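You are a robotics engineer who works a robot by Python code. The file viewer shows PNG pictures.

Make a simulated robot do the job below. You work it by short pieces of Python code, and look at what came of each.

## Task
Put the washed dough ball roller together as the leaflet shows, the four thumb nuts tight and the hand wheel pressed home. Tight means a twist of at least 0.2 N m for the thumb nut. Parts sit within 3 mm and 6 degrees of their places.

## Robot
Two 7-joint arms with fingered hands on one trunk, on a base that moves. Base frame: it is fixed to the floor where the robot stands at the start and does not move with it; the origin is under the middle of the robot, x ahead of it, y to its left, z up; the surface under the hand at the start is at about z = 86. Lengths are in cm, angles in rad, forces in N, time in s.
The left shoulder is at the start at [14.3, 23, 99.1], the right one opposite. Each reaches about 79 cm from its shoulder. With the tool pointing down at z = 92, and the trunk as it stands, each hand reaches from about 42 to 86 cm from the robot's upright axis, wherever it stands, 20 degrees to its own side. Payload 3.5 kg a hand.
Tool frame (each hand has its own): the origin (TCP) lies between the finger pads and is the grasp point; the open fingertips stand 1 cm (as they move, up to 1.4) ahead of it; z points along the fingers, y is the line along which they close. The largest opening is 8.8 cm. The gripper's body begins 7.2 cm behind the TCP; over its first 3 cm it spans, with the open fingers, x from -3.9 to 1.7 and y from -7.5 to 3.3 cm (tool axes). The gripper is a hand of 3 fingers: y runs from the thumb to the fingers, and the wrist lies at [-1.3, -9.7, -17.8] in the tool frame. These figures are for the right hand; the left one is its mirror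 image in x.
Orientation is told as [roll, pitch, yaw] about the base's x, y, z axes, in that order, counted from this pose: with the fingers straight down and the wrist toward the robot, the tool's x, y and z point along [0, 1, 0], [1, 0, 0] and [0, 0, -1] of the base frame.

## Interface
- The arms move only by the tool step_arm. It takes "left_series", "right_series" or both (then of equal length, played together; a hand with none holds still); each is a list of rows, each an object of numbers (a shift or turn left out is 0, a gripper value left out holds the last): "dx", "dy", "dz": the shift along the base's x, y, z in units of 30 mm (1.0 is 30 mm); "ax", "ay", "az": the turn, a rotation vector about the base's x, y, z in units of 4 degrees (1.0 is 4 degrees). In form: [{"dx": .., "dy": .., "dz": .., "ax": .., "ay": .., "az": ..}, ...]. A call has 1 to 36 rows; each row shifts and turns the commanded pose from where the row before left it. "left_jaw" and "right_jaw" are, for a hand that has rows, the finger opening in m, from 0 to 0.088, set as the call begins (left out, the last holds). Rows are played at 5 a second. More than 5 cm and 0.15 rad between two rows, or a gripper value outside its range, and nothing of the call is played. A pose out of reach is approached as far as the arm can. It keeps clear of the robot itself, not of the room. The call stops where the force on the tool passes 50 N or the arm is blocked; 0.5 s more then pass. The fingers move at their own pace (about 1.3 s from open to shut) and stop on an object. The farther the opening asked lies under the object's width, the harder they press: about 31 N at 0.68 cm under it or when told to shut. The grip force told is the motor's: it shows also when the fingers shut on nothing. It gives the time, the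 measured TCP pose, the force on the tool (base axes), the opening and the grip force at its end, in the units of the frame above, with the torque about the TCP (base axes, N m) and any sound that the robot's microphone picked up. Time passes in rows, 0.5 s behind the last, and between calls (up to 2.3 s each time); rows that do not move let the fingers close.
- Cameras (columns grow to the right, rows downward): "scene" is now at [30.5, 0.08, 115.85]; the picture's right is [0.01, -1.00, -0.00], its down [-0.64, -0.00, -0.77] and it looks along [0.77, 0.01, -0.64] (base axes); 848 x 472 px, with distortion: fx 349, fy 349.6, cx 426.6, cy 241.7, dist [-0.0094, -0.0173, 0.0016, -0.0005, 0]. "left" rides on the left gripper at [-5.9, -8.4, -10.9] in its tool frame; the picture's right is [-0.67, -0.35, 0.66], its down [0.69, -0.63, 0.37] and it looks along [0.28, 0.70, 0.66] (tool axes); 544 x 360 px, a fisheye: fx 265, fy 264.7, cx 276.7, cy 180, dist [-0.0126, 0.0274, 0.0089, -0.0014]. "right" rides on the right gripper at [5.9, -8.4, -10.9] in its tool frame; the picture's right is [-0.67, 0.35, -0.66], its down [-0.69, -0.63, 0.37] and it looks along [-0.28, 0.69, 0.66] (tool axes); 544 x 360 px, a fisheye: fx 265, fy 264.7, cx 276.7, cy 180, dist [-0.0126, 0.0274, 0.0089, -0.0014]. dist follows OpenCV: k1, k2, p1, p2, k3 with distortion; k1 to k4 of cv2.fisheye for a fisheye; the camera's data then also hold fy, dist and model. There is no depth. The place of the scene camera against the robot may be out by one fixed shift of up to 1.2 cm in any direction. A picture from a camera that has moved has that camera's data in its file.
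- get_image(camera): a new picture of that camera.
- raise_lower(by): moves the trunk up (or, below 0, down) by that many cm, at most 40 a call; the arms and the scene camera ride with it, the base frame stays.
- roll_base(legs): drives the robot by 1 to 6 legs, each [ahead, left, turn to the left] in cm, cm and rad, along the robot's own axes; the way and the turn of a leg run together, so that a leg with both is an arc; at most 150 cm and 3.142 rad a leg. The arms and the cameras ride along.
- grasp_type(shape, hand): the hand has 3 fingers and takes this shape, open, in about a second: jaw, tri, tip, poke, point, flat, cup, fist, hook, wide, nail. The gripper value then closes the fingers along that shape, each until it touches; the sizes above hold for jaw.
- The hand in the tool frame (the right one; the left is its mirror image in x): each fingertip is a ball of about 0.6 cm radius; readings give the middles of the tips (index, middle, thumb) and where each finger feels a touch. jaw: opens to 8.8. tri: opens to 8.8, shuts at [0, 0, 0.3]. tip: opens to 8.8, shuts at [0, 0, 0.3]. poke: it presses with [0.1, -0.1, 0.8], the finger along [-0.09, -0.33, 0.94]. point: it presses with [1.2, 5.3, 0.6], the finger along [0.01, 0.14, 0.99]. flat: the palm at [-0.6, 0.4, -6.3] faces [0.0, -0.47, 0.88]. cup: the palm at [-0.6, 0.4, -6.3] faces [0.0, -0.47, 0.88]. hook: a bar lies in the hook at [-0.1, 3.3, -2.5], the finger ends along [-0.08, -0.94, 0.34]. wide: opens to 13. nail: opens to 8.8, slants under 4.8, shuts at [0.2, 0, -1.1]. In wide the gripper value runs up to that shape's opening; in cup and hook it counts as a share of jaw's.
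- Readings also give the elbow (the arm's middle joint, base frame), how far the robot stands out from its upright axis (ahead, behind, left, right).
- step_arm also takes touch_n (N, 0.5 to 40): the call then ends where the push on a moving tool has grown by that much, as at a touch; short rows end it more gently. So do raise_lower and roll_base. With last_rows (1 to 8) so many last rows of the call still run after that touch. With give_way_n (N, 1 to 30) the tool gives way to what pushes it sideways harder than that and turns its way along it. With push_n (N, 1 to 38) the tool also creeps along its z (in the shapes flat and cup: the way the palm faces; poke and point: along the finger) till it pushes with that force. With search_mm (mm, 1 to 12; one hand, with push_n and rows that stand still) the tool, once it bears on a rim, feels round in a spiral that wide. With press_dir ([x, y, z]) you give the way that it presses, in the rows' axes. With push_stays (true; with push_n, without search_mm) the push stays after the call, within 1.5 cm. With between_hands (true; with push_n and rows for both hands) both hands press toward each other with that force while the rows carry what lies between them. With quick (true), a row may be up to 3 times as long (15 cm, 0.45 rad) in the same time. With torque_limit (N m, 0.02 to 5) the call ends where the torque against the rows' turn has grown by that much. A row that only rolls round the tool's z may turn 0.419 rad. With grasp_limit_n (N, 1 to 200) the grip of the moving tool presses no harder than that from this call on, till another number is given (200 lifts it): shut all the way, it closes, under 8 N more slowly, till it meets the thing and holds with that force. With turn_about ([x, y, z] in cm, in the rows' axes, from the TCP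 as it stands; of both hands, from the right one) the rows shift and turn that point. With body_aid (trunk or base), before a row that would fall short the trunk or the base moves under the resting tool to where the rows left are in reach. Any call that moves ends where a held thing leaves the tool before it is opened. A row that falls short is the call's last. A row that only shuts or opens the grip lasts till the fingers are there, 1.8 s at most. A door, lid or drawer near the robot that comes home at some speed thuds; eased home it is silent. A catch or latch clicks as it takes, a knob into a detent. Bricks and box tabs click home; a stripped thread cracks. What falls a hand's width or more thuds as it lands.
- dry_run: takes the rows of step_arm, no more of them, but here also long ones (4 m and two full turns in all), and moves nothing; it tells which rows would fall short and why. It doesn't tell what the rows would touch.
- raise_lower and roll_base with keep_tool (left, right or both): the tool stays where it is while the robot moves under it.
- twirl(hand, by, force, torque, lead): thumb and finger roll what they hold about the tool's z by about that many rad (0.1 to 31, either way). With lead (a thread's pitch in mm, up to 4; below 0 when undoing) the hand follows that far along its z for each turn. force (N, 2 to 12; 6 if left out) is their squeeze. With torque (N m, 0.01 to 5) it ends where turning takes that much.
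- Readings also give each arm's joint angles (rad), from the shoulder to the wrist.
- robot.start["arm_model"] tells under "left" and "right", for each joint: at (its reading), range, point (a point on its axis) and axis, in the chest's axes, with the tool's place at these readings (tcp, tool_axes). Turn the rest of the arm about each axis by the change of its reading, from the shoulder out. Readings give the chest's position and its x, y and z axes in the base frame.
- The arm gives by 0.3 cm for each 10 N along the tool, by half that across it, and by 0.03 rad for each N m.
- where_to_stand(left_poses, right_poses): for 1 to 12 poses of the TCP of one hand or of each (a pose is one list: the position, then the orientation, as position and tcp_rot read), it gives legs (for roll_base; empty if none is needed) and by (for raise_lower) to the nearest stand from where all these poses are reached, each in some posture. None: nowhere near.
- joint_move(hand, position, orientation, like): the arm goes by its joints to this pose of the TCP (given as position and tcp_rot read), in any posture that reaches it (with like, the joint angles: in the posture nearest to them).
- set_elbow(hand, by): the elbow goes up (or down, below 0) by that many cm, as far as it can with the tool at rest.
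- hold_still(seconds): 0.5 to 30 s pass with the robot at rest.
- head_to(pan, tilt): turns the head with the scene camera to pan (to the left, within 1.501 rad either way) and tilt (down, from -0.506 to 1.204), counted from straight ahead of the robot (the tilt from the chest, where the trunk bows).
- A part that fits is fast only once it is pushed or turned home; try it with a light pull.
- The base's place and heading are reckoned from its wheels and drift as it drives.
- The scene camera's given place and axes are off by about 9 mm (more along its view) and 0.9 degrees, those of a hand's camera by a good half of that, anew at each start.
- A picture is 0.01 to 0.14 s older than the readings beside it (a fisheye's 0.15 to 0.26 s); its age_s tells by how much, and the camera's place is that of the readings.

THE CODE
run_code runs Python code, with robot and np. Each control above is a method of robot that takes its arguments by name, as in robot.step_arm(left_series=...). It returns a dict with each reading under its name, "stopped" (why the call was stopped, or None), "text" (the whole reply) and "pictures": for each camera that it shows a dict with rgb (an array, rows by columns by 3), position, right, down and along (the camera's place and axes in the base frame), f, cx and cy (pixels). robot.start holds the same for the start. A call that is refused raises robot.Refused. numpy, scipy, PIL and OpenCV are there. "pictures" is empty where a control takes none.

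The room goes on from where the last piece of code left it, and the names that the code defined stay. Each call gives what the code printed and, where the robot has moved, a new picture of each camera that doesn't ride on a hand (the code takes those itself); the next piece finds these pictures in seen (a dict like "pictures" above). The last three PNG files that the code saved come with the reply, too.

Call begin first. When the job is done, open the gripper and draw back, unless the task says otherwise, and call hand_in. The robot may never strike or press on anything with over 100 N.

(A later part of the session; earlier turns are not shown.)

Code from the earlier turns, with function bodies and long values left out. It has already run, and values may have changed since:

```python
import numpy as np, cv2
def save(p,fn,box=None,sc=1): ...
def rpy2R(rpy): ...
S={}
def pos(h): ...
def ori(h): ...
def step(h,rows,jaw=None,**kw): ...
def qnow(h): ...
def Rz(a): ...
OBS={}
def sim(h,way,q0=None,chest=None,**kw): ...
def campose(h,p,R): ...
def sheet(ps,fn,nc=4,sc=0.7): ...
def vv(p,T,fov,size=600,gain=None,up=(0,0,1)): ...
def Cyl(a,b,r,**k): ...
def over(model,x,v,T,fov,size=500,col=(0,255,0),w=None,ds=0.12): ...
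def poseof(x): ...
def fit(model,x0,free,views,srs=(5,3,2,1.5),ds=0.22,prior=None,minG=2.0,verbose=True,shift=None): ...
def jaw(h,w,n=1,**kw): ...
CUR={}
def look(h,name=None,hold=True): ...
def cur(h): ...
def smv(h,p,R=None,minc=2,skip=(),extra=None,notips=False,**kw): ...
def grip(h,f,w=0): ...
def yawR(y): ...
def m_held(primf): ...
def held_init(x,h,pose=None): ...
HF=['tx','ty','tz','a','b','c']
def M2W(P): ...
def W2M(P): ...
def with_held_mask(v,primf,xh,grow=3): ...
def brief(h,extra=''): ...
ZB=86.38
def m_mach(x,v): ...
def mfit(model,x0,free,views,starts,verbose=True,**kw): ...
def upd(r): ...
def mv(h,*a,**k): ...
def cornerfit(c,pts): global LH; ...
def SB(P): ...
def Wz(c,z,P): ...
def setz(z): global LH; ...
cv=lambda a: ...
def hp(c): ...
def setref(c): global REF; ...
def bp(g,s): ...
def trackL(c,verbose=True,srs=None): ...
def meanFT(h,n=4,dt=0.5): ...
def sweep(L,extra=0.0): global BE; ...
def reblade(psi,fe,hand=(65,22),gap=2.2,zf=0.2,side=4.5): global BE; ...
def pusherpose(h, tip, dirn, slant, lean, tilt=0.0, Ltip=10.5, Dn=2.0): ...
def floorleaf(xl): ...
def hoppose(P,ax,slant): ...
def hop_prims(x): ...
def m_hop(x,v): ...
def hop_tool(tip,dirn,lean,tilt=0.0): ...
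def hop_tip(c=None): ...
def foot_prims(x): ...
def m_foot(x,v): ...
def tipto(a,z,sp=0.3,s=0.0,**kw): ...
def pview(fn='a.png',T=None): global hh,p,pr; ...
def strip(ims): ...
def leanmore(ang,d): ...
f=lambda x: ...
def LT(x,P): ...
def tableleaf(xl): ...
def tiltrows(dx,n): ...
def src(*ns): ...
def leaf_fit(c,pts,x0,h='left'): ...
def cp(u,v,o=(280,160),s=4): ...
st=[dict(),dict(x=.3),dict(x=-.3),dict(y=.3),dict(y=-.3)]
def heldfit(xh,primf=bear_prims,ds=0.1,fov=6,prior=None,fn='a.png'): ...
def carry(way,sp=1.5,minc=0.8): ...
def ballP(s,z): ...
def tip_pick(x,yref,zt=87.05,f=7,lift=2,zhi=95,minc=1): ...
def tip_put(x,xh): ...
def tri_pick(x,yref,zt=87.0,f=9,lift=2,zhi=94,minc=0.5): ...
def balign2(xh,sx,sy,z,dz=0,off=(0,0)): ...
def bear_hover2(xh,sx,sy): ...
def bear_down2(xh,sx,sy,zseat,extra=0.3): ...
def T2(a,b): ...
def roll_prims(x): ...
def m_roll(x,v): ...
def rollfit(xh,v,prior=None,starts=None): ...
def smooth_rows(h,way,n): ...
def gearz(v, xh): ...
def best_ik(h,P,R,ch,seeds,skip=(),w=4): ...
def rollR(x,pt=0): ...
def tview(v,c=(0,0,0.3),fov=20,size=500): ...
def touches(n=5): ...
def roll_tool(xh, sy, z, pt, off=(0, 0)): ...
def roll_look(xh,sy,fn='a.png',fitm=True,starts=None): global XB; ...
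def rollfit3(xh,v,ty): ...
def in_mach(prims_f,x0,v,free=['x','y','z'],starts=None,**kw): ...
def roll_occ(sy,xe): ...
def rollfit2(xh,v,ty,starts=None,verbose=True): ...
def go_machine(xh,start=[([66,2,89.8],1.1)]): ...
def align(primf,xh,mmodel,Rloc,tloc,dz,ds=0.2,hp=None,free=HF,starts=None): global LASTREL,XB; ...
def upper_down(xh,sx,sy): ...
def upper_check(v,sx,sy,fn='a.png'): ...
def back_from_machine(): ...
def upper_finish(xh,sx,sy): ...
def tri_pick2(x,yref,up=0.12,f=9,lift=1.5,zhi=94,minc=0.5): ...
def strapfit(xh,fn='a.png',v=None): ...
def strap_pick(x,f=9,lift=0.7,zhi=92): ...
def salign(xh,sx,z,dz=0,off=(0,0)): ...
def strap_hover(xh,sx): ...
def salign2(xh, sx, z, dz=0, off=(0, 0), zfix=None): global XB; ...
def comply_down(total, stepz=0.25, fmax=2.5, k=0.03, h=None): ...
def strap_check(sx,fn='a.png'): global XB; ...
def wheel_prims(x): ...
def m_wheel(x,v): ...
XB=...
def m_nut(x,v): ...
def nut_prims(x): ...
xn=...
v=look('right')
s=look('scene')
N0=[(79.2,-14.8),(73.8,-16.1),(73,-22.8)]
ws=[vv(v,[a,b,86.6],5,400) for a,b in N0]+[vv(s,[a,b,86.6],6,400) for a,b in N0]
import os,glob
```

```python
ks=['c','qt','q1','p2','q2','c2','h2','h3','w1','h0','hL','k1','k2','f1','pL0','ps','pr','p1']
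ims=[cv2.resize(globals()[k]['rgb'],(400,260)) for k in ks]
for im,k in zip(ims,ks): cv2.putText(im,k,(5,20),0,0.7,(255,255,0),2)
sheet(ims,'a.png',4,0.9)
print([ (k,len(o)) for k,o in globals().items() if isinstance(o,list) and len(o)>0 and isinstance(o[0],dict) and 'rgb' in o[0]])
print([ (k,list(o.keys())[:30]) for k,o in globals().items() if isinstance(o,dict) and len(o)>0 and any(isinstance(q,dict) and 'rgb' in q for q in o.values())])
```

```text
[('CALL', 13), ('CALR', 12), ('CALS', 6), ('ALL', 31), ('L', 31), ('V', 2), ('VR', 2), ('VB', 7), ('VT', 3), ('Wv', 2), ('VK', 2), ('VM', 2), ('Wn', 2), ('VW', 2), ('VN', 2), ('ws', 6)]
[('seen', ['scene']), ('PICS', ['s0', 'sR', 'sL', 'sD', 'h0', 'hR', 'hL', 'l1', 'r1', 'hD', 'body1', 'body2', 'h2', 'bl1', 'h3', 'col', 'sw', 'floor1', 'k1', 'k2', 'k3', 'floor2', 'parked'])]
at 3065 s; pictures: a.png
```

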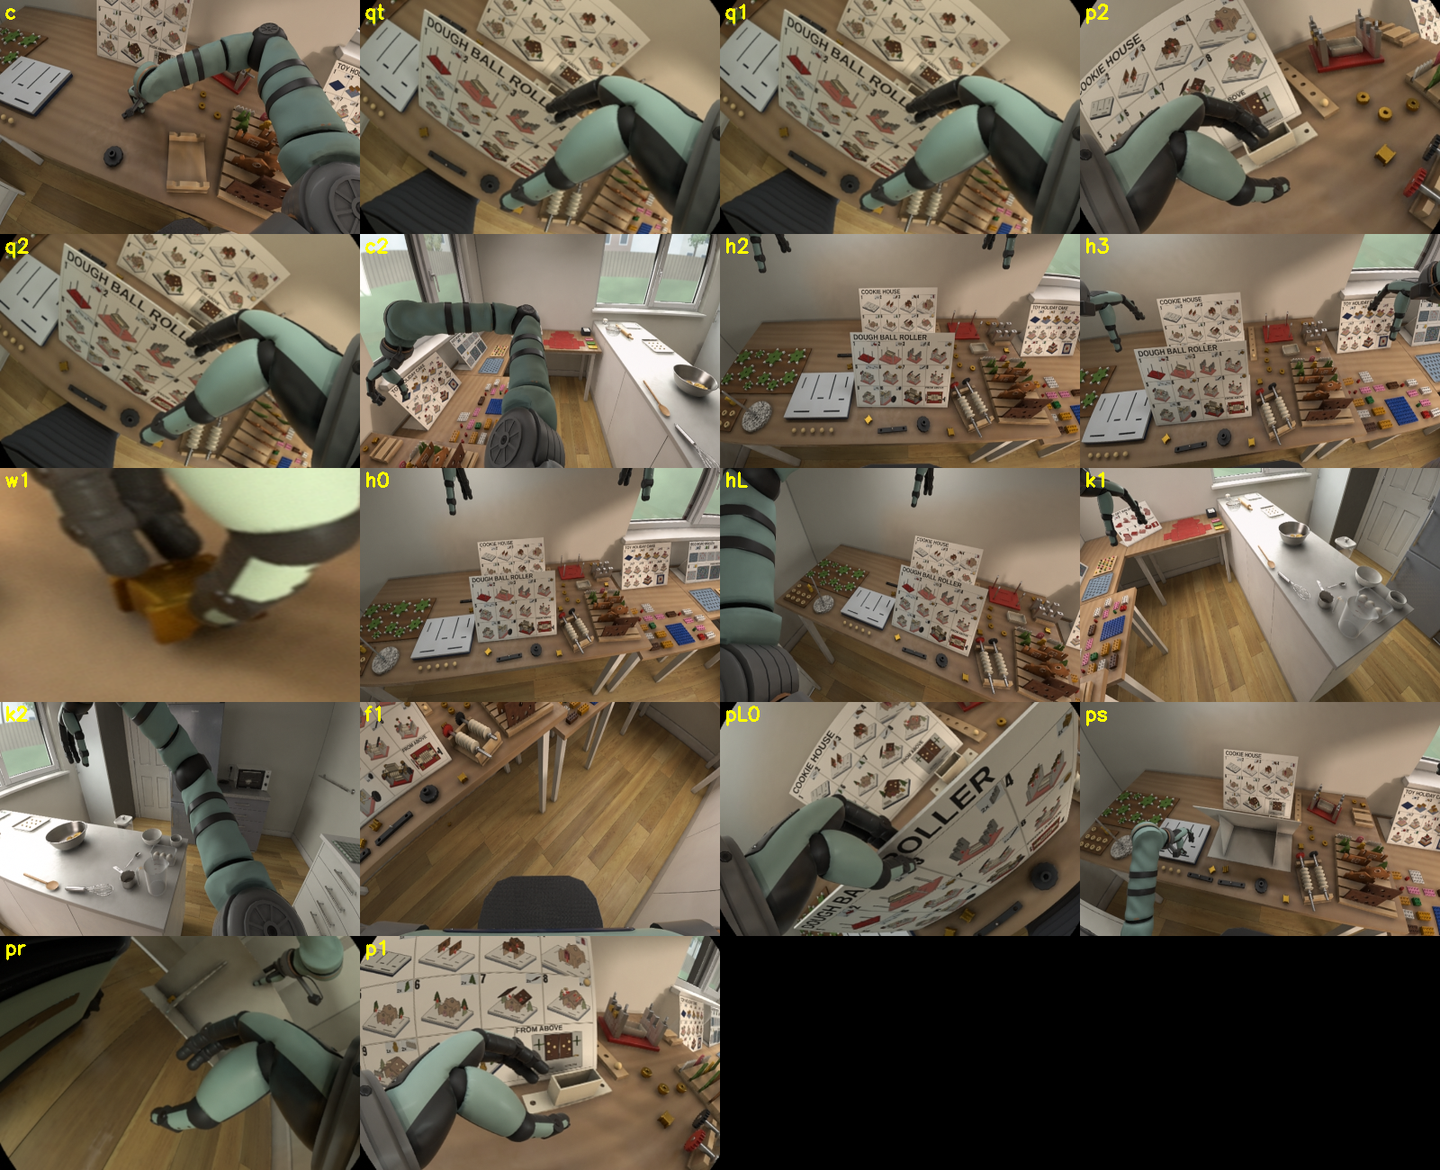

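```python
print({k:(np.round(c,1).tolist(),np.round(h_,1).tolist()) for k,(c,h_,R_) in OBS.items()})
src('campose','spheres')
# candidates: pitch the tool so that the camera sinks
out=[]
for yw in (0.6,0.9,1.27,1.6,2.0,2.3):
  for pit in (-0.7,-0.4,0,0.3):
    for rl in (-0.4,0,0.4):
      R=Rz(yw)@rpy2R([rl,pit,0])
      for P in ([70,-10,90],[72,-6,90],[66,-12,91],[76,-8,90],[80,-20,90]):
        c,a=campose('right',np.array(P,float),R); d=np.array([76,-16,86.6])-c; dist=np.linalg.norm(d); el=np.degrees(np.arcsin(-d[2]/dist)); 
        if d@a/dist>0.8 and el<35: out.append((round(el),round(dist),yw,pit,rl,P))
print(sorted(out)[:20])
```

```text
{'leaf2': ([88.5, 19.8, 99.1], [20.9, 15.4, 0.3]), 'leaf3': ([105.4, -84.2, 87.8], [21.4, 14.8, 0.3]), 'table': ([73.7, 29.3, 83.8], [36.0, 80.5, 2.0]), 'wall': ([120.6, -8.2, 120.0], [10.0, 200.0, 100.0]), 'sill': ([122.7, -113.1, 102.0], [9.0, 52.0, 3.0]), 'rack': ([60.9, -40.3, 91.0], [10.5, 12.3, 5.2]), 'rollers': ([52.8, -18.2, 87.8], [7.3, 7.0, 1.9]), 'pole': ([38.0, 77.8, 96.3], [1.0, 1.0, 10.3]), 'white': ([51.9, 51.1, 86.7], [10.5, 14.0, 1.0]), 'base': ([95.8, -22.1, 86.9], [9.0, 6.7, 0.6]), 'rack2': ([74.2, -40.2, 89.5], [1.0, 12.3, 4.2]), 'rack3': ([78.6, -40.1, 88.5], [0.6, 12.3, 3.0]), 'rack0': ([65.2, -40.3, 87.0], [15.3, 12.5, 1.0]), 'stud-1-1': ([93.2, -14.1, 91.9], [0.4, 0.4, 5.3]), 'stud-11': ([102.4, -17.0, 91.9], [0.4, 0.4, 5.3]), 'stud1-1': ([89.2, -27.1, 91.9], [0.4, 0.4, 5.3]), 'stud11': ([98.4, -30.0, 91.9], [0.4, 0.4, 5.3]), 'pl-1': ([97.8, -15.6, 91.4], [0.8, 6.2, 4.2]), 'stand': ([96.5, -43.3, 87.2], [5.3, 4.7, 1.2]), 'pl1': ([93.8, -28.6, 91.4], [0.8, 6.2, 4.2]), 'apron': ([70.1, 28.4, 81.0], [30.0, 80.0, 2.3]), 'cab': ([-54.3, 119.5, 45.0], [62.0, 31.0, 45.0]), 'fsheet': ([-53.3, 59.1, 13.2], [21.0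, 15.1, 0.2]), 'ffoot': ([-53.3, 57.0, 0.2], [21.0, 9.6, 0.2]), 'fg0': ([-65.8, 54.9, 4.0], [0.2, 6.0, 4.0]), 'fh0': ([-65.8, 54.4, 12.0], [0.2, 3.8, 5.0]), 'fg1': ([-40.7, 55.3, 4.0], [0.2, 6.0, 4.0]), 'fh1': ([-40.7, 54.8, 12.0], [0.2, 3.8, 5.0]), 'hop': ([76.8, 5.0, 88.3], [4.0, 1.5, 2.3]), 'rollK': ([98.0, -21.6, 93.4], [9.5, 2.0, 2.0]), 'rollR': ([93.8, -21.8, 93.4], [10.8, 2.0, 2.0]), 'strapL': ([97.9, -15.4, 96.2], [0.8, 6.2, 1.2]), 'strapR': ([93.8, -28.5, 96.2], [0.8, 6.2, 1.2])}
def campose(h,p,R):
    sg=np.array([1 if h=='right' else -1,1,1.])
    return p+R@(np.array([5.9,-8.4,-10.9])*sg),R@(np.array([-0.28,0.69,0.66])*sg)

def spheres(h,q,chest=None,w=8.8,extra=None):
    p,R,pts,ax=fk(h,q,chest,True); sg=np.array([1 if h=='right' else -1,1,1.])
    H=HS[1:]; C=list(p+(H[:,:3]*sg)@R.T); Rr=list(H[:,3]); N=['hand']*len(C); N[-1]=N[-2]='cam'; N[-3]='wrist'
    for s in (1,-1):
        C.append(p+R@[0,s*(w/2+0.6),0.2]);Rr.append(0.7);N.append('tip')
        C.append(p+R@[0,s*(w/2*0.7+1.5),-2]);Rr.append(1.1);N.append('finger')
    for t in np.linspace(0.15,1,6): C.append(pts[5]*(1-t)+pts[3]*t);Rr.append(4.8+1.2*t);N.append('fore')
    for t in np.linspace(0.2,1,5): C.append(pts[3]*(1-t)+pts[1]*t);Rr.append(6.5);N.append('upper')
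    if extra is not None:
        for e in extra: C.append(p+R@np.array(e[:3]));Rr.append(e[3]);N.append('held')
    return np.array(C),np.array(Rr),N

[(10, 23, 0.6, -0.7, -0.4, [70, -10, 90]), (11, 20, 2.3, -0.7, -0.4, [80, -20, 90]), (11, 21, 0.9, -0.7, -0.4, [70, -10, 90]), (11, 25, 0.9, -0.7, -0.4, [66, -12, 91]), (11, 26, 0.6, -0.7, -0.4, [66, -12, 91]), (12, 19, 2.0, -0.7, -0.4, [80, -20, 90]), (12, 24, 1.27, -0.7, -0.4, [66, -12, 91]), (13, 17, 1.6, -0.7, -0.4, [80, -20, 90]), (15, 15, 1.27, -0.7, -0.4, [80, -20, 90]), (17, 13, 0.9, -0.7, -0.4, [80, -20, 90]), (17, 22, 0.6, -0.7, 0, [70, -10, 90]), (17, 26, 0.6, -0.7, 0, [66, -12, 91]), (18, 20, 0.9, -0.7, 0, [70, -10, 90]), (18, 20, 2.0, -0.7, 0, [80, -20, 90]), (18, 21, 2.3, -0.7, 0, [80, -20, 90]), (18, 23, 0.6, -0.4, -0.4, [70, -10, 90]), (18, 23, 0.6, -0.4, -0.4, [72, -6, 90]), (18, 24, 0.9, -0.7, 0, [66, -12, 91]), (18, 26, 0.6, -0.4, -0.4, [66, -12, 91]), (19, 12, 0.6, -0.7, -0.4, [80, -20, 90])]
at 3065 s; pictures: none, as the robot has not moved
```

```python
cands=[o for o in sorted(out) if o[0]<=27]
good=[]
q0=qnow('right')
for o in cands:
    _,_,yw,pit,rl,P=o; R=Rz(yw)@rpy2R([rl,pit,0])
    res,q=sim('right',[(np.array([P[0],P[1],100.]),Rz(yw)),(np.array(P,float),R)],w=3.6) if False else sim('right',[(np.array([P[0],P[1],99.]),yawR(yw)),(np.array(P,float),R)],w=3.6)
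    if min(r[0][0] for r in res)>2 and max(r[1] for r in res)<0.2: good.append((o,res)); 
    if len(good)>5: break
for g in good: print(g)
```

```text
((18, 23, 0.6, -0.4, -0.4, [72, -6, 90]), [((7.7, 'table', 'tip'), np.float64(0.0), np.float64(0.41)), ((2.4, 'table', 'tip'), np.float64(0.0), np.float64(0.32))])
((27, 22, 0.6, -0.4, 0, [70, -10, 90]), [((7.7, 'table', 'tip'), np.float64(0.0), np.float64(0.24)), ((2.4, 'table', 'tip'), np.float64(0.0), np.float64(0.1))])
((27, 26, 0.6, 0, -0.4, [66, -12, 91]), [((7.7, 'table', 'tip'), np.float64(0.0), np.float64(0.09)), ((4.3, 'table', 'tip'), np.float64(0.0), np.float64(0.11))])
at 3065 s; pictures: none, as the robot has not moved
```

```python
H='right'
smv(H,[72,-6,99],yawR(0.6),sp=2.5,quiet=True)
smv(H,[72,-6,90.5],Rz(0.6)@rpy2R([-0.4,-0.4,0]),sp=1.5,quiet=True)
vlow=look(H)
ws=[vv(vlow,[a,b,86.6],5,400) for a,b in N0]
sheet(ws,'a.png',3,1); save(vlow,'b.png',sc=2)
```

```text
at 3073 s; pictures: scene, a.png, b.png
```

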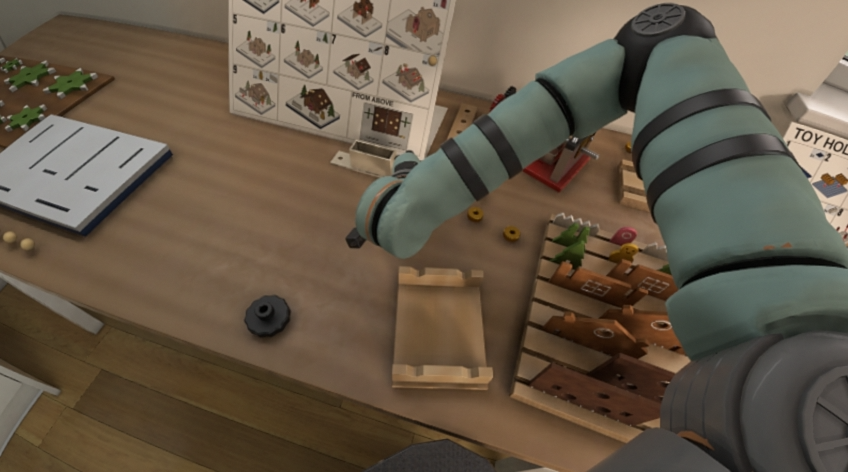

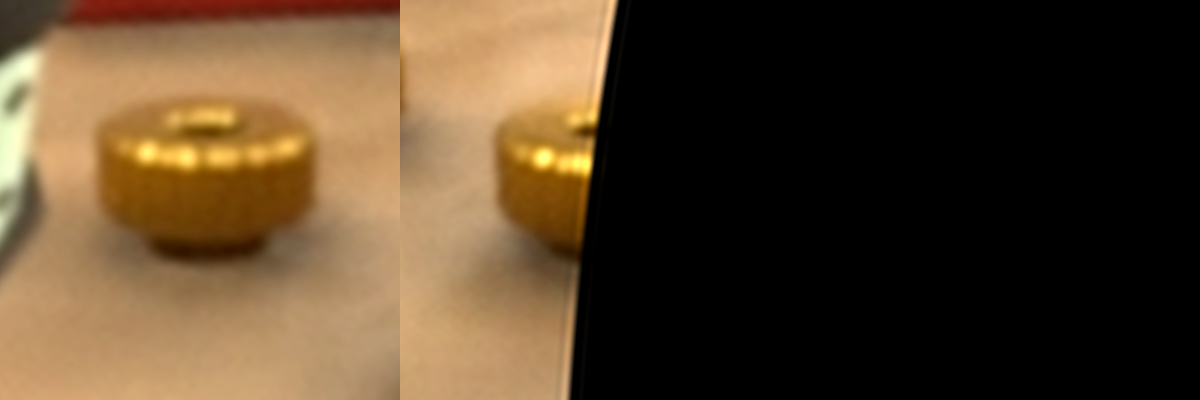

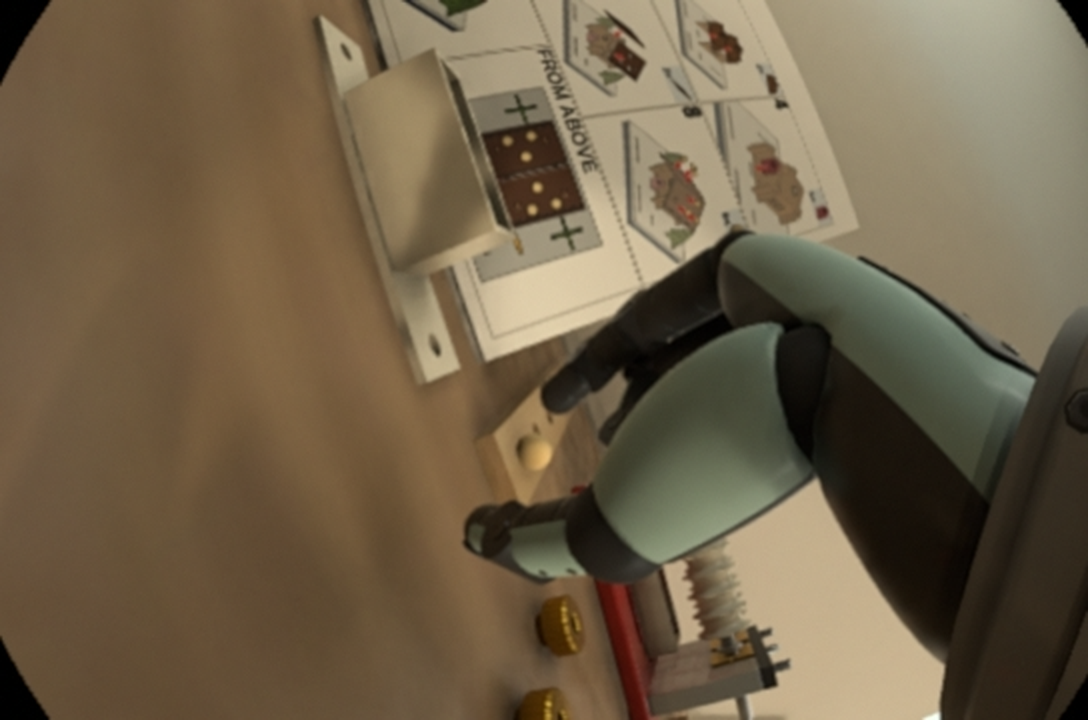

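```python
def nut_prims(x): return [Cyl([0,0,x['T']-x['D']],[0,0,x['T']],x['R']),Cyl([0,0,0],[0,0,x['T']-x['D']+0.001],x['rc']),Cyl([0,0,-0.001],[0,0,x['T']+.001],x['rb'],neg=True,nocap=(0,))]
xn.update(T=1.5,D=1.0,rc=0.75,R=1.33)
xn=mfit(m_nut,xn,['x','y','T','D','R','rb','rc'],[v,vlow],st,srs=(4,2,1.5),ds=0.1)
print(xn['_sd'])
sheet([over(m_nut,xn,q,[xn['x'],xn['y'],86.8],5,500) for q in (v,vlow)],'a.png',2,1)
```

```text
{'x': 79.214, 'y': -14.874, 'T': 1.419, 'D': 0.916, 'R': 1.341, 'rb': 0.418, 'rc': 0.764} med 0.25 n 344 in 0.85
{'x': 0.047, 'y': 0.04, 'T': 0.029, 'D': 0.026, 'R': 0.008, 'rb': 0.016, 'rc': 0.046}
at 3073 s; pictures: a.png
```

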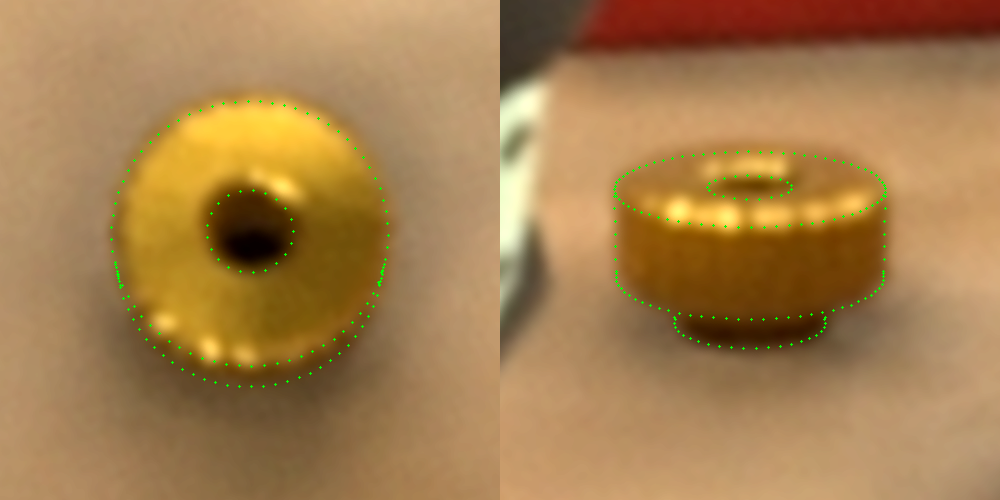

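```python
xn.update(T=1.47,D=0.97,R=1.335,rb=0.42,rc=0.76)
smv(H,[74,-10,97],yawR(0.9),sp=1.5,quiet=True)
q0=qnow(H)
STUD={'FL':(-6.78,-4.78),'BL':(-6.78,4.78),'FR':(6.78,-4.78),'BR':(6.78,4.78)}
for k,(a,b) in STUD.items():
    P=M2W([a,b,10.8]); print(k,P.round(1))
    for yw in (-0.9,-0.6,-0.3,0,0.3,0.6,0.9,1.27,1.6,1.9):
        res,q=sim(H,[(np.array([84,-18,101.]),yawR(0.9)),(P+[0,0,4],yawR(yw)),(P,yawR(yw))],w=3.0,notips=True)
        print('   ',yw,res[-1][0],res[-1][1],res[-1][2],np.round(q,2))
```

```text
FL [ 93.2 -14.1  97.2]
    -0.9 (1.9, 'leaf2', 'cam') 0.0 0.29 [ 1.86  1.07 -1.92  1.06  2.14 -1.96  2.72]
    -0.6 (2.4, 'strapL', 'hand') 0.0 0.52 [ 1.85  1.19 -1.86  1.26  1.92 -1.8   2.48]
    -0.3 (2.3, 'strapL', 'hand') 0.0 0.75 [ 1.83  1.3  -1.81  1.41  1.74 -1.6   2.2 ]
    0 (2.3, 'strapL', 'hand') 0.0 0.79 [ 1.79  1.4  -1.77  1.5   1.61 -1.39  1.87]
    0.3 (2.4, 'strapL', 'hand') 0.0 0.82 [ 1.76  1.48 -1.74  1.54  1.57 -1.15  1.49]
    0.6 (2.5, 'strapL', 'hand') 0.0 0.85 [ 1.72  1.52 -1.72  1.51  1.67 -0.94  1.02]
    0.9 (2.7, 'strapL', 'hand') 0.0 0.88 [ 1.68  1.54 -1.68  1.43  1.95 -0.83  0.44]
    1.27 (2.9, 'strapL', 'hand') 0.0 0.45 [ 1.6   1.5  -1.61  1.26  2.41 -0.92 -0.25]
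    1.6 (2.8, 'strapL', 'hand') 0.0 0.13 [ 1.55  1.41 -1.54  1.04  2.73 -1.2  -0.66]
    1.9 (2.7, 'strapL', 'hand') 0.0 0.05 [ 1.44  1.25 -1.27  0.74  2.8  -1.62 -0.82]
BL [102.3 -17.   97.2]
    -0.9 (3.0, 'strapL', 'hand') 0.9 0.03 [ 1.61  0.85 -1.35  0.32  1.64 -1.91  2.18]
    -0.6 (2.6, 'strapL', 'hand') 0.0 0.66 [ 1.72  1.05 -1.81  0.71  1.88 -1.61  2.01]
    -0.3 (2.7, 'strapL', 'hand') 0.0 0.78 [ 1.73  1.2  -1.79  0.93  1.76 -1.4   1.77]
    0 (2.6, 'strapL', 'hand') 0.0 0.8 [ 1.71  1.3  -1.76  1.04  1.71 -1.19  1.44]
    0.3 (2.6, 'strapL', 'hand') 0.0 0.83 [ 1.68  1.37 -1.73  1.07  1.79 -1.    1.01]
    0.6 (2.6, 'strapL', 'hand') 0.0 0.82 [ 1.63  1.39 -1.68  1.    2.02 -0.89  0.48]
    0.9 (2.7, 'strapL', 'hand') 0.0 0.5 [ 1.56  1.35 -1.59  0.85  2.36 -0.96 -0.07]
    1.27 (2.9, 'strapL', 'hand') 0.0 0.05 [ 1.53  1.02 -1.45  0.1   2.81 -1.49 -0.66]
    1.6 (1.3, 'strapL', 'hand') 3.5 0.03 [ 1.5   1.03 -1.32  0.1   2.83 -1.74 -0.84]
    1.9 (1.1, 'strapL', 'hand') 6.7 0.03 [ 1.45  1.14 -1.21  0.36  2.82 -1.88 -0.89]
FR [ 89.2 -27.1  97.2]
    -0.9 (2.5, 'strapR', 'hand') 0.0 0.09 [ 1.87  1.56 -1.87  1.68  2.03 -2.03  2.9 ]
    -0.6 (2.3, 'strapR', 'hand') 0.0 0.4 [ 1.82  1.66 -1.81  1.81  1.81 -1.86  2.6 ]
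    -0.3 (2.3, 'strapR', 'hand') 0.0 0.62 [ 1.78  1.75 -1.77  1.9   1.63 -1.64  2.25]
    0 (2.3, 'strapR', 'hand') 0.0 0.57 [ 1.75  1.84 -1.75  1.94  1.51 -1.38  1.88]
    0.3 (2.4, 'strapR', 'hand') 0.0 0.58 [ 1.73  1.92 -1.75  1.94  1.49 -1.11  1.45]
    0.6 (2.6, 'strapR', 'hand') 0.0 0.59 [ 1.71  1.96 -1.76  1.88  1.62 -0.88  0.93]
    0.9 (2.8, 'strapR', 'hand') 0.0 0.59 [ 1.7   1.96 -1.77  1.79  1.95 -0.76  0.31]
    1.27 (2.9, 'strapR', 'hand') 0.0 0.4 [ 1.68  1.92 -1.78  1.63  2.47 -0.86 -0.4 ]
    1.6 (2.9, 'strapR', 'hand') 0.0 0.06 [ 1.63  1.83 -1.76  1.46  2.8  -1.1  -0.82]
    1.9 (2.7, 'strapR', 'hand') 0.0 0.04 [ 0.85  1.67 -0.76  1.27  2.8  -1.54 -0.83]
BR [ 98.3 -29.9  97.2]
    -0.9 (2.6, 'strapR', 'hand') 0.0 0.51 [ 1.76  1.48 -1.85  1.26  1.91 -1.82  2.49]
    -0.6 (2.6, 'strapR', 'hand') 0.0 0.76 [ 1.75  1.59 -1.81  1.41  1.74 -1.62  2.21]
    -0.3 (2.7, 'strapR', 'hand') 0.0 0.78 [ 1.72  1.68 -1.79  1.5   1.62 -1.39  1.88]
    0 (2.6, 'strapR', 'hand') 0.0 0.79 [ 1.7   1.76 -1.77  1.54  1.58 -1.15  1.5 ]
    0.3 (2.6, 'strapR', 'hand') 0.0 0.75 [ 1.68  1.81 -1.77  1.52  1.68 -0.92  1.02]
    0.6 (2.6, 'strapR', 'hand') 0.0 0.73 [ 1.65  1.82 -1.78  1.44  1.98 -0.79  0.43]
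    0.9 (2.8, 'strapR', 'hand') 0.0 0.45 [ 1.6   1.79 -1.76  1.3   2.41 -0.83 -0.19]
    1.27 (2.9, 'strapR', 'hand') 0.0 0.03 [ 1.49  1.7  -1.66  1.07  2.83 -1.11 -0.7 ]
    1.6 (2.9, 'strapR', 'hand') 0.0 0.03 [ 1.17  1.52 -1.07  0.75  2.83 -1.6  -0.82]
    1.9 (2.7, 'strapR', 'hand') 0.8 0.05 [ 1.3   1.27 -0.85  0.29  2.77 -2.14 -0.93]
at 3076 s; pictures: scene
```

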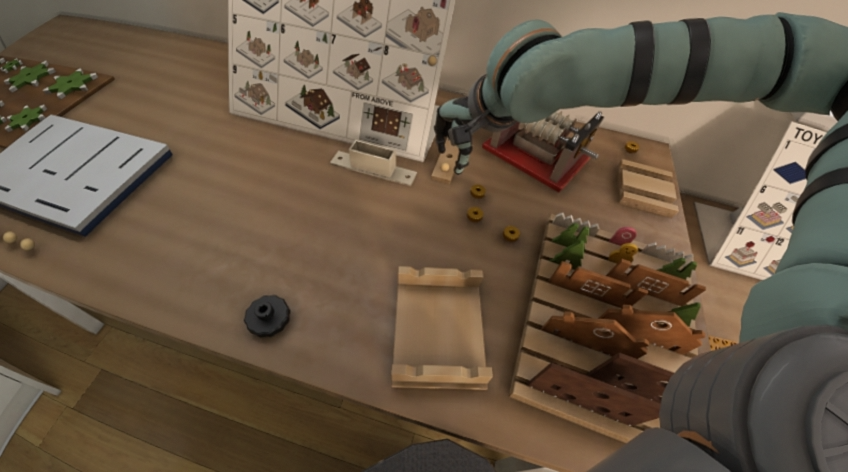

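```python
print(st)
def nut_over(xy,yw,zhi=95):
    R=yawR(yw); x=dict(xn,x=xy[0],y=xy[1])
    if S[H+'_shape']!='tip': upd(robot.grasp_type(shape='tip',hand=H))
    jaw(H,4.0,n=3)
    smv(H,[x['x'],x['y'],zhi],R,sp=2.5,quiet=True,minc=1); smv(H,[x['x'],x['y'],90.0],R,sp=1,quiet=True,minc=1)
    v=look(H); x=mfit(m_nut,x,['x','y'],[v],st,srs=(4,2,1.5),ds=0.1); w1=over(m_nut,x,v,[x['x'],x['y'],87],8,450)
    return x,w1
x1,w1=nut_over((79.2,-14.87),0.6)
save(w1,'a.png'); print(S[H+'_fingertips'])
```

```text
[{}, {'x': 0.3}, {'x': -0.3}, {'y': 0.3}, {'y': -0.3}]
{'x': 79.171, 'y': -14.9} med 0.28 n 134 in 0.77
[[-0.02, 2.56, 0.3], [-0.74, -0.42, -3.83], [-0.04, -2.67, 0.31]]
at 3080 s; pictures: scene, a.png
```

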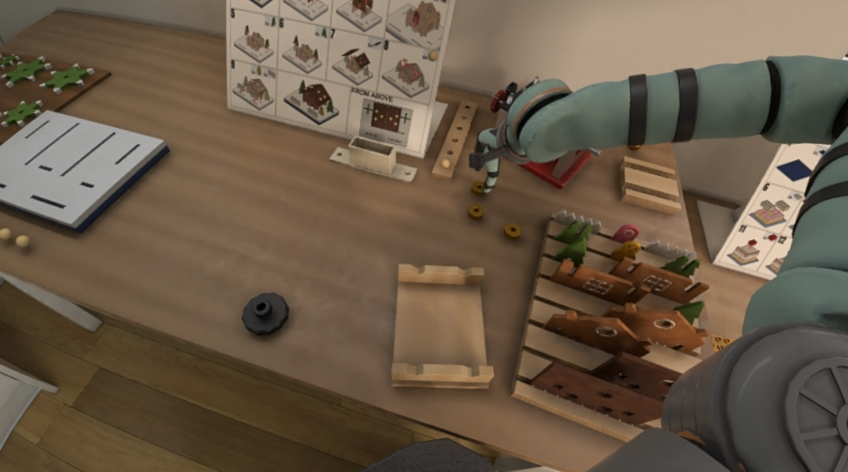

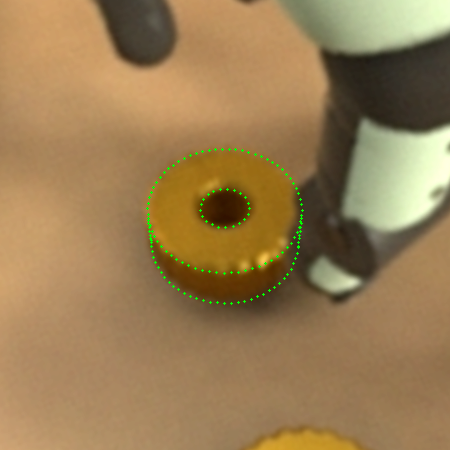

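```python
def nut_grab(x,yw,f=6,lift=2,up=0.30):
    R=yawR(yw); P=np.array([x['x'],x['y'],87.4])+R@[0.02,0.05,0]
    mv(H,P+[0,0,1.5],R,quiet=True); r=mv(H,P,R,sp=0.3,touch_n=2.5,quiet=True)
    if r['stopped']: print('early touch'); return None
    r=mv(H,P-[0,0,0.7],R,sp=0.08,touch_n=1.5,quiet=True); zt=pos(H)[2]; print('touch z',zt,bool(r['stopped']))
    CUR.pop(H,None); mv(H,[P[0],P[1],(zt if r['stopped'] else 86.95)+up],R,sp=0.2,quiet=True)
    xh=held_init(x,H); grip(H,f); print(S.get(H+'_touch'))
    mv(H,d=[0,0,lift],sp=0.4,quiet=True)
    return xh
xh=nut_grab(x1,0.6)
print({k:round(xh[k],3) for k in HF}, HF)
NF=['tx','ty','tz','a','b']
v=look(H); xh2=mfit(m_held(nut_prims),xh,NF,[v],[dict(),dict(ty=-.15),dict(ty=.15),dict(tx=.1),dict(tx=-.1)],srs=(4,2,1.5),ds=0.1,prior=dict(tz=0.05,a=.05,b=.05))
print(S[H+'_gripper_width'],S[H+'_fingertips'],touches(3))
save(over(m_held(nut_prims),xh2,v,v['tcp'],6,500),'a.png')
```

```text
r p [79.25, -14.93, 86.97] r [-0.004, -0.004, 0.603] F [0.7, 0.7, 0.8] T [0.01, 0.03, 0.0] w 3.9 g 0.0 STOP: stopped in row 6 (right hand): the force on the tool changed by as much as was asked
touch z 86.97 True
 r p [79.24, -14.83, 87.28] r [-0.004, -0.004, 0.603] F [-0.6, -0.1, 0.4] T [-0.01, 0.01, 0.0] w 2.07 g 6.4 
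   tips [[-0.01, 1.67, 0.35], [-0.67, -0.22, -4.94], [-0.04, -1.64, 0.22]]
[[0.0, 1.21, 0.28], None, [0.05, -1.22, 0.36]]
{'tx': np.float64(-0.02), 'ty': np.float64(-0.05), 'tz': np.float64(1.24), 'a': 0.0, 'b': 0.0, 'c': 0.0} ['tx', 'ty', 'tz', 'a', 'b', 'c']
{'tx': -0.097, 'ty': -0.03, 'tz': 1.276, 'a': 0.011, 'b': 0.011} med 0.26 n 87 in 0.76
2.07 [[-0.01, 1.67, 0.35], [-0.67, -0.22, -4.94], [-0.04, -1.64, 0.22]] None
at 3091 s; pictures: scene, a.png
```

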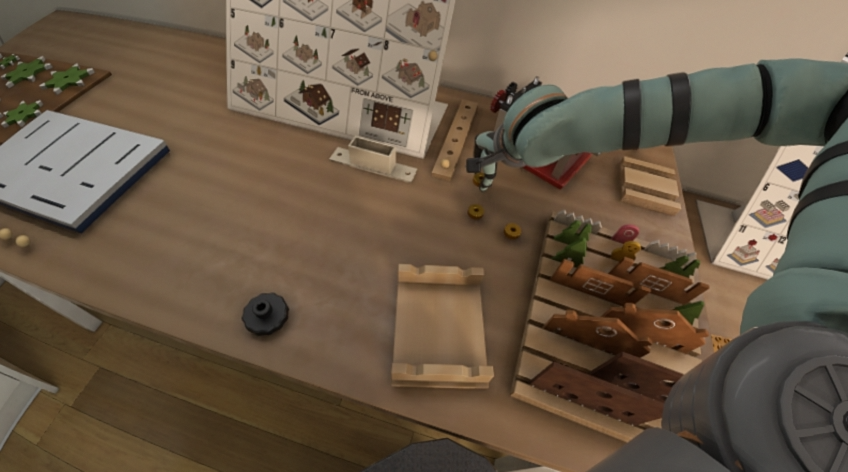

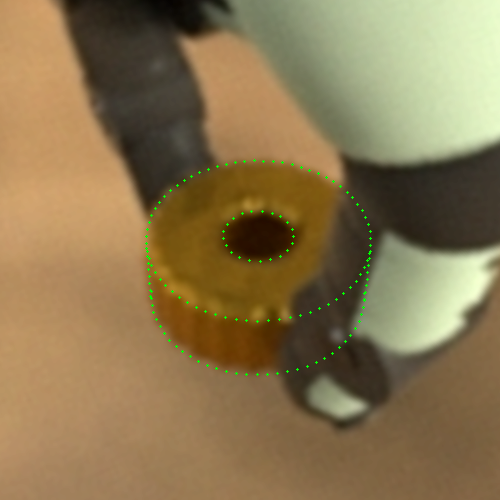

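```python
xh=xh2
def nut_carry(xh,k,yw,above=1.5,n=30):
    a,b=STUD[k]; T=M2W([a,b,11.0+above]); R=yawR(yw); P=T-R@np.array([xh['tx'],xh['ty'],xh['tz']]); p0=cur(H)[0]
    way=[(np.array([p0[0],p0[1],97.]),cur(H)[1]),(np.array([p0[0]*.8+P[0]*.2,p0[1]*.8+P[1]*.2,101.]),cur(H)[1]),(np.array([p0[0]*.15+P[0]*.85,p0[1]*.15+P[1]*.85,101.3]),R),(P,R)]
    res,q=sim(H,way,w=2.5); print(res)
    assert min(r[0][0] for r in res)>0.5 and max(r[1] for r in res)<0.2
    rows,Pe,Re=smooth_rows(H,way,n); r=step(H,rows+[{}]*2); 
    if r['stopped']: CUR.pop(H,None)
    else: CUR[H]=(Pe,Re)
    brief(H)
nut_carry(xh,'FR',0.6)
def nut_see(xh,k,fn='a.png',fov=9):
    global XB
    v=look(H)
    xh=mfit(m_held(nut_prims),xh,NF,[v],[dict(),dict(ty=-.1),dict(ty=.1),dict(tx=.1),dict(tx=-.1)],srs=(4,2,1.5),ds=0.1,prior=dict(tz=0.03,a=.05,b=.05))
    XB=fit(m_mach,dict(XB,z=ZB),['x','y','z','yaw'],[with_held_mask(v,nut_prims,xh)],srs=(4,2,1.5),prior=dict(z=0.03,yaw=0.004))
    nb=W2M(v['tcp']+v['Rt']@[xh['tx'],xh['ty'],xh['tz']]); print('nut bottom in machine',nb.round(2),'stud',STUD[k])
    a,b=STUD[k]
    w=over(m_mach,XB,v,M2W([a,b,11]),fov,600); w=over(m_held(nut_prims),xh,v,None,fov,w=w,col=(0,0,255))
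    if fn: sheet([w,vv(v,M2W([a,b,11]),fov,600)],fn,2,1)
    return xh,v
xh,v=nut_see(xh,'FR'); save(v,'b.png',sc=2)
```

```text
[((5.4, 'table', 'tip'), np.float64(0.0), np.float64(0.38)), ((8.8, 'strapL', 'hand'), np.float64(0.0), np.float64(0.41)), ((3.4, 'strapR', 'tip'), np.float64(0.0), np.float64(0.46)), ((1.9, 'strapR', 'tip'), np.float64(0.0), np.float64(0.59))]
 r p [89.31, -26.92, 100.12] r [-0.002, 0.004, 0.596] F [1.0, 0.2, 0.0] T [0.0, 0.02, -0.04] w 2.16 g 6.0 
{'tx': -0.107, 'ty': -0.085, 'tz': 1.275, 'a': 0.002, 'b': 0.013} med 0.32 n 88 in 0.81
{'x': 95.726, 'y': -21.995, 'z': 86.419, 'yaw': -1.87} med 0.34 n 919 in 0.81 
nut bottom in machine [ 6.7  -4.73 12.46] stud (6.78, -4.78)
at 3098 s; pictures: scene, a.png, b.png
```

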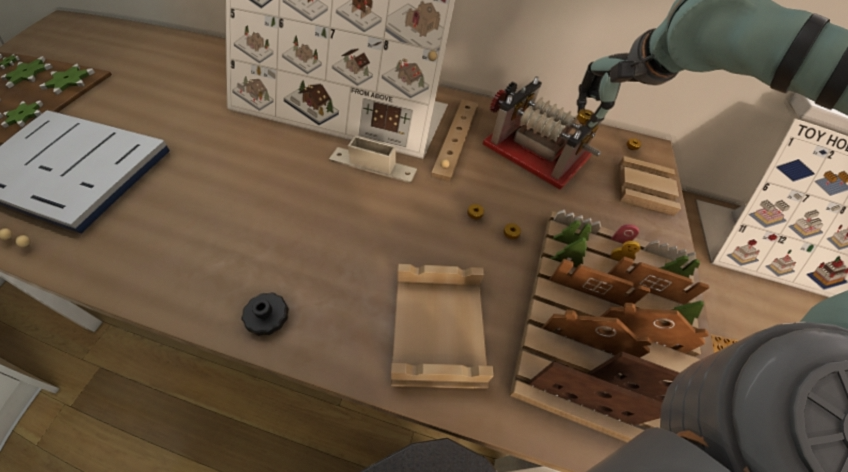

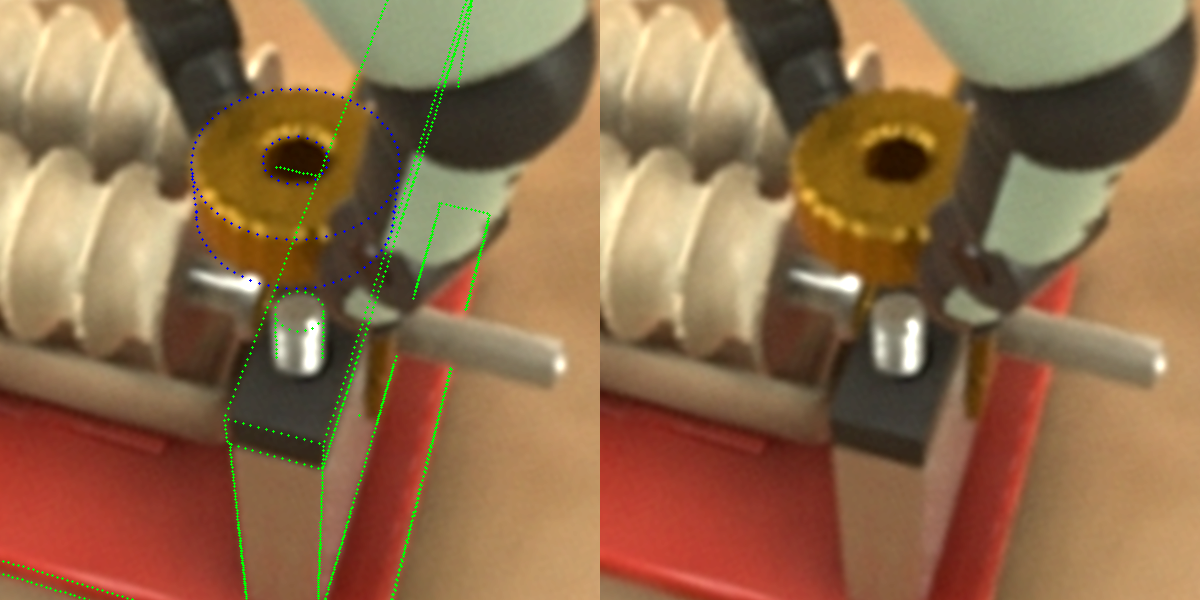

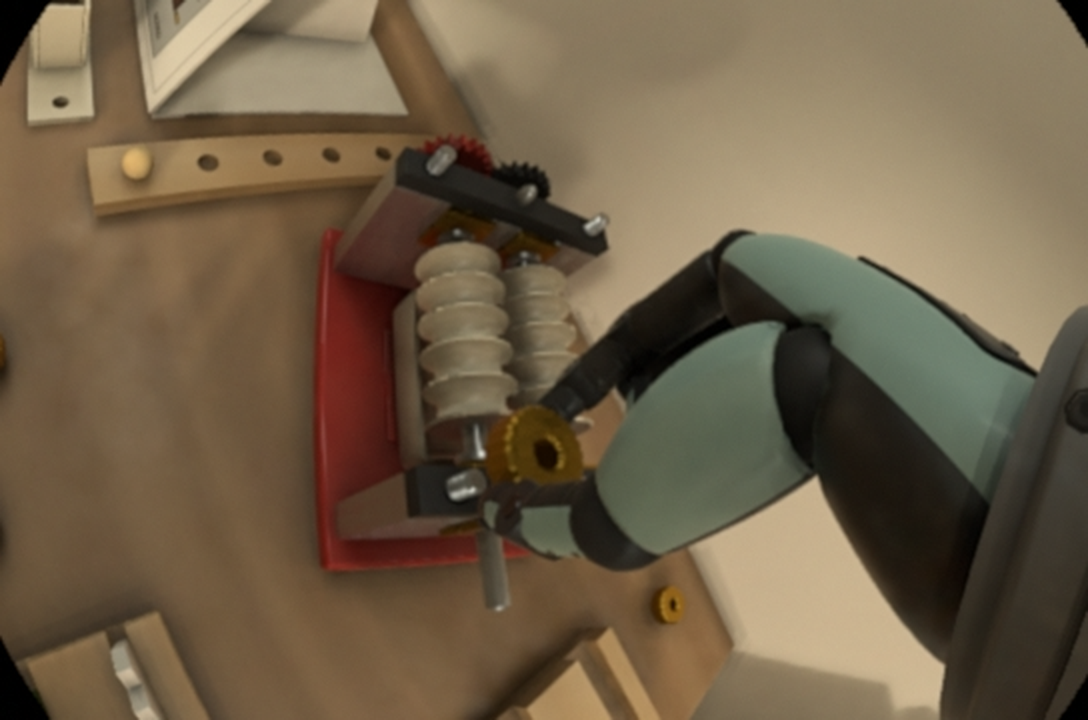

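```python
def nut_z(xh): return W2M(pos(H)+ori(H)@[xh['tx'],xh['ty'],xh['tz']])
def nut_down(xh,k,yw,zend=9.9):
    a,b=STUD[k]; R=yawR(yw); o=R@np.array([xh['tx'],xh['ty'],xh['tz']])
    mv(H,M2W([a,b,11.4])-o,R,sp=0.3,quiet=True); upd(robot.hold_still(seconds=0.5)); print('above',nut_z(xh).round(2))
    r=mv(H,M2W([a,b,zend])-o,R,sp=0.08,touch_n=1.5,quiet=True); F,T=meanFT(H,2); print('nut bottom',nut_z(xh).round(2),'F',F.round(2),'T',T.round(3),bool(r['stopped']))
    return r
xh['ty']=-0.05
r=nut_down(xh,'FR',0.6)
xh_,v=nut_see(xh,'FR')
```

```text
above [ 6.93 -4.6  11.4 ]
 r p [89.17, -27.12, 98.49] r [0.007, 0.003, 0.596] F [-0.6, -0.2, -0.1] T [0.01, 0.02, 0.01] w 2.18 g 6.1 STOP: stopped in row 11 (right hand): the force on the tool changed by as much as was asked
nut bottom [ 6.93 -4.7  10.8 ] F [-0.01 -0.21  0.22] T [ 0.   -0.01 -0.01] True
{'tx': -0.15, 'ty': -0.09, 'tz': 1.282, 'a': -0.006, 'b': -0.029} med 0.25 n 82 in 0.82
{'x': 95.745, 'y': -22.156, 'z': 86.429, 'yaw': -1.868} med 0.37 n 861 in 0.77 
nut bottom in machine [ 6.92 -4.82 10.78] stud (6.78, -4.78)
at 3104 s; pictures: scene, a.png
```

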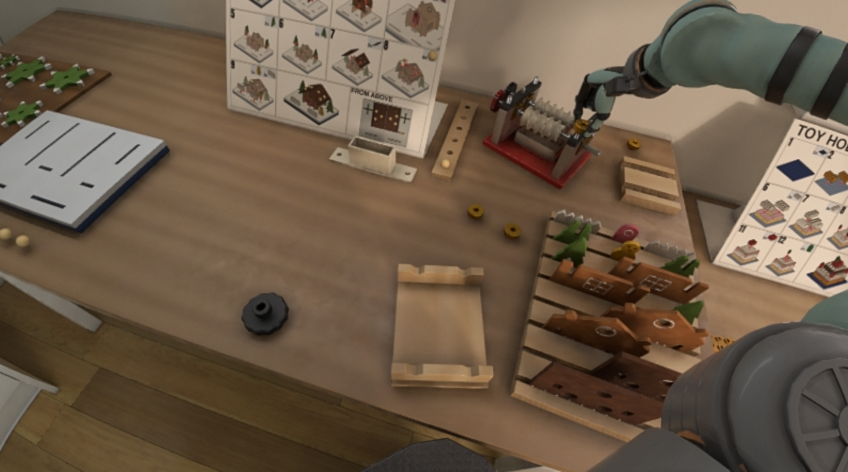

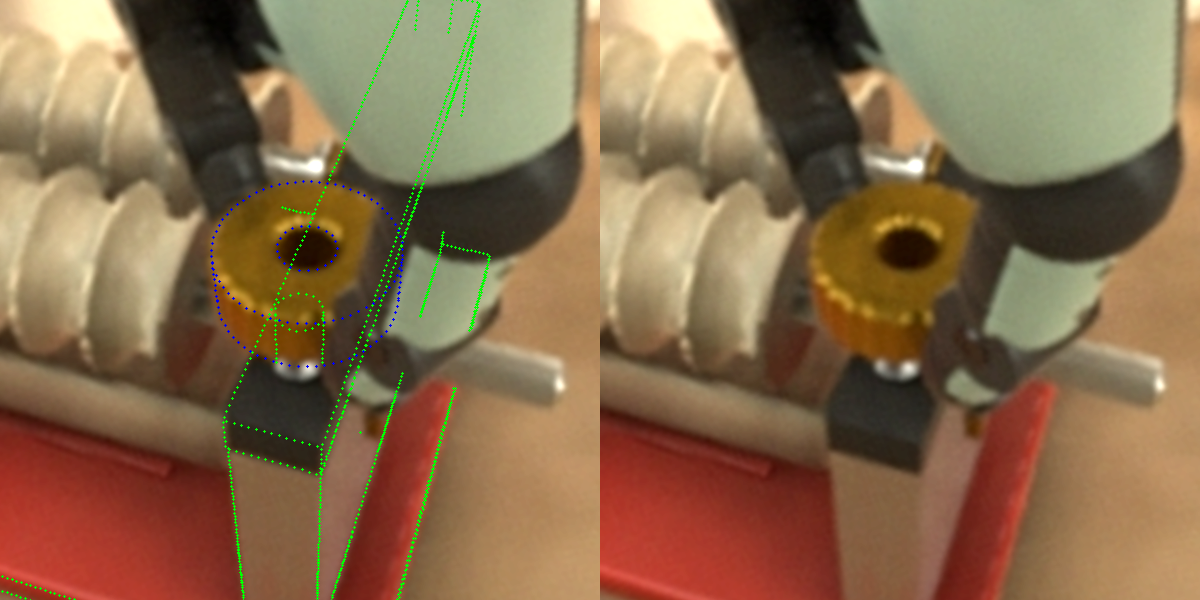

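```python
Rm=poseof(XB)[0]
mv(H,d=[0,0,0.25],sp=0.2,quiet=True); mv(H,d=Rm@[-0.14,0.04,0],sp=0.1,quiet=True); upd(robot.hold_still(seconds=0.5))
xh_,v=nut_see(xh,'FR',fn=None)
r=mv(H,d=[0,0,-1.0],sp=0.06,touch_n=1.5,quiet=True); F,T=meanFT(H,2); print(nut_z(xh).round(2),F.round(2),bool(r['stopped']))
xh_,v=nut_see(xh,'FR')
```

```text
{'tx': -0.095, 'ty': -0.06, 'tz': 1.275, 'a': -0.026, 'b': 0.007} med 0.27 n 82 in 0.84
{'x': 95.647, 'y': -22.085, 'z': 86.395, 'yaw': -1.869} med 0.23 n 889 in 0.86 
nut bottom in machine [ 6.62 -4.76 10.88] stud (6.78, -4.78)
 r p [89.2, -26.99, 97.72] r [0.007, 0.003, 0.596] F [0.4, -1.7, -2.0] T [-0.02, 0.01, 0.0] w 2.18 g 6.2 STOP: stopped in row 15 (right hand): the force on the tool changed by as much as was asked
[ 6.71 -4.67 10.04] [-0.62 -0.76 -1.06] True
{'tx': -0.081, 'ty': -0.127, 'tz': 1.274, 'a': -0.009, 'b': -0.01} med 0.30 n 89 in 0.80
{'x': 95.717, 'y': -22.027, 'z': 86.428, 'yaw': -1.869} med 0.38 n 866 in 0.76 
nut bottom in machine [ 6.74 -4.83 10.07] stud (6.78, -4.78)
at 3111 s; pictures: scene, a.png
```

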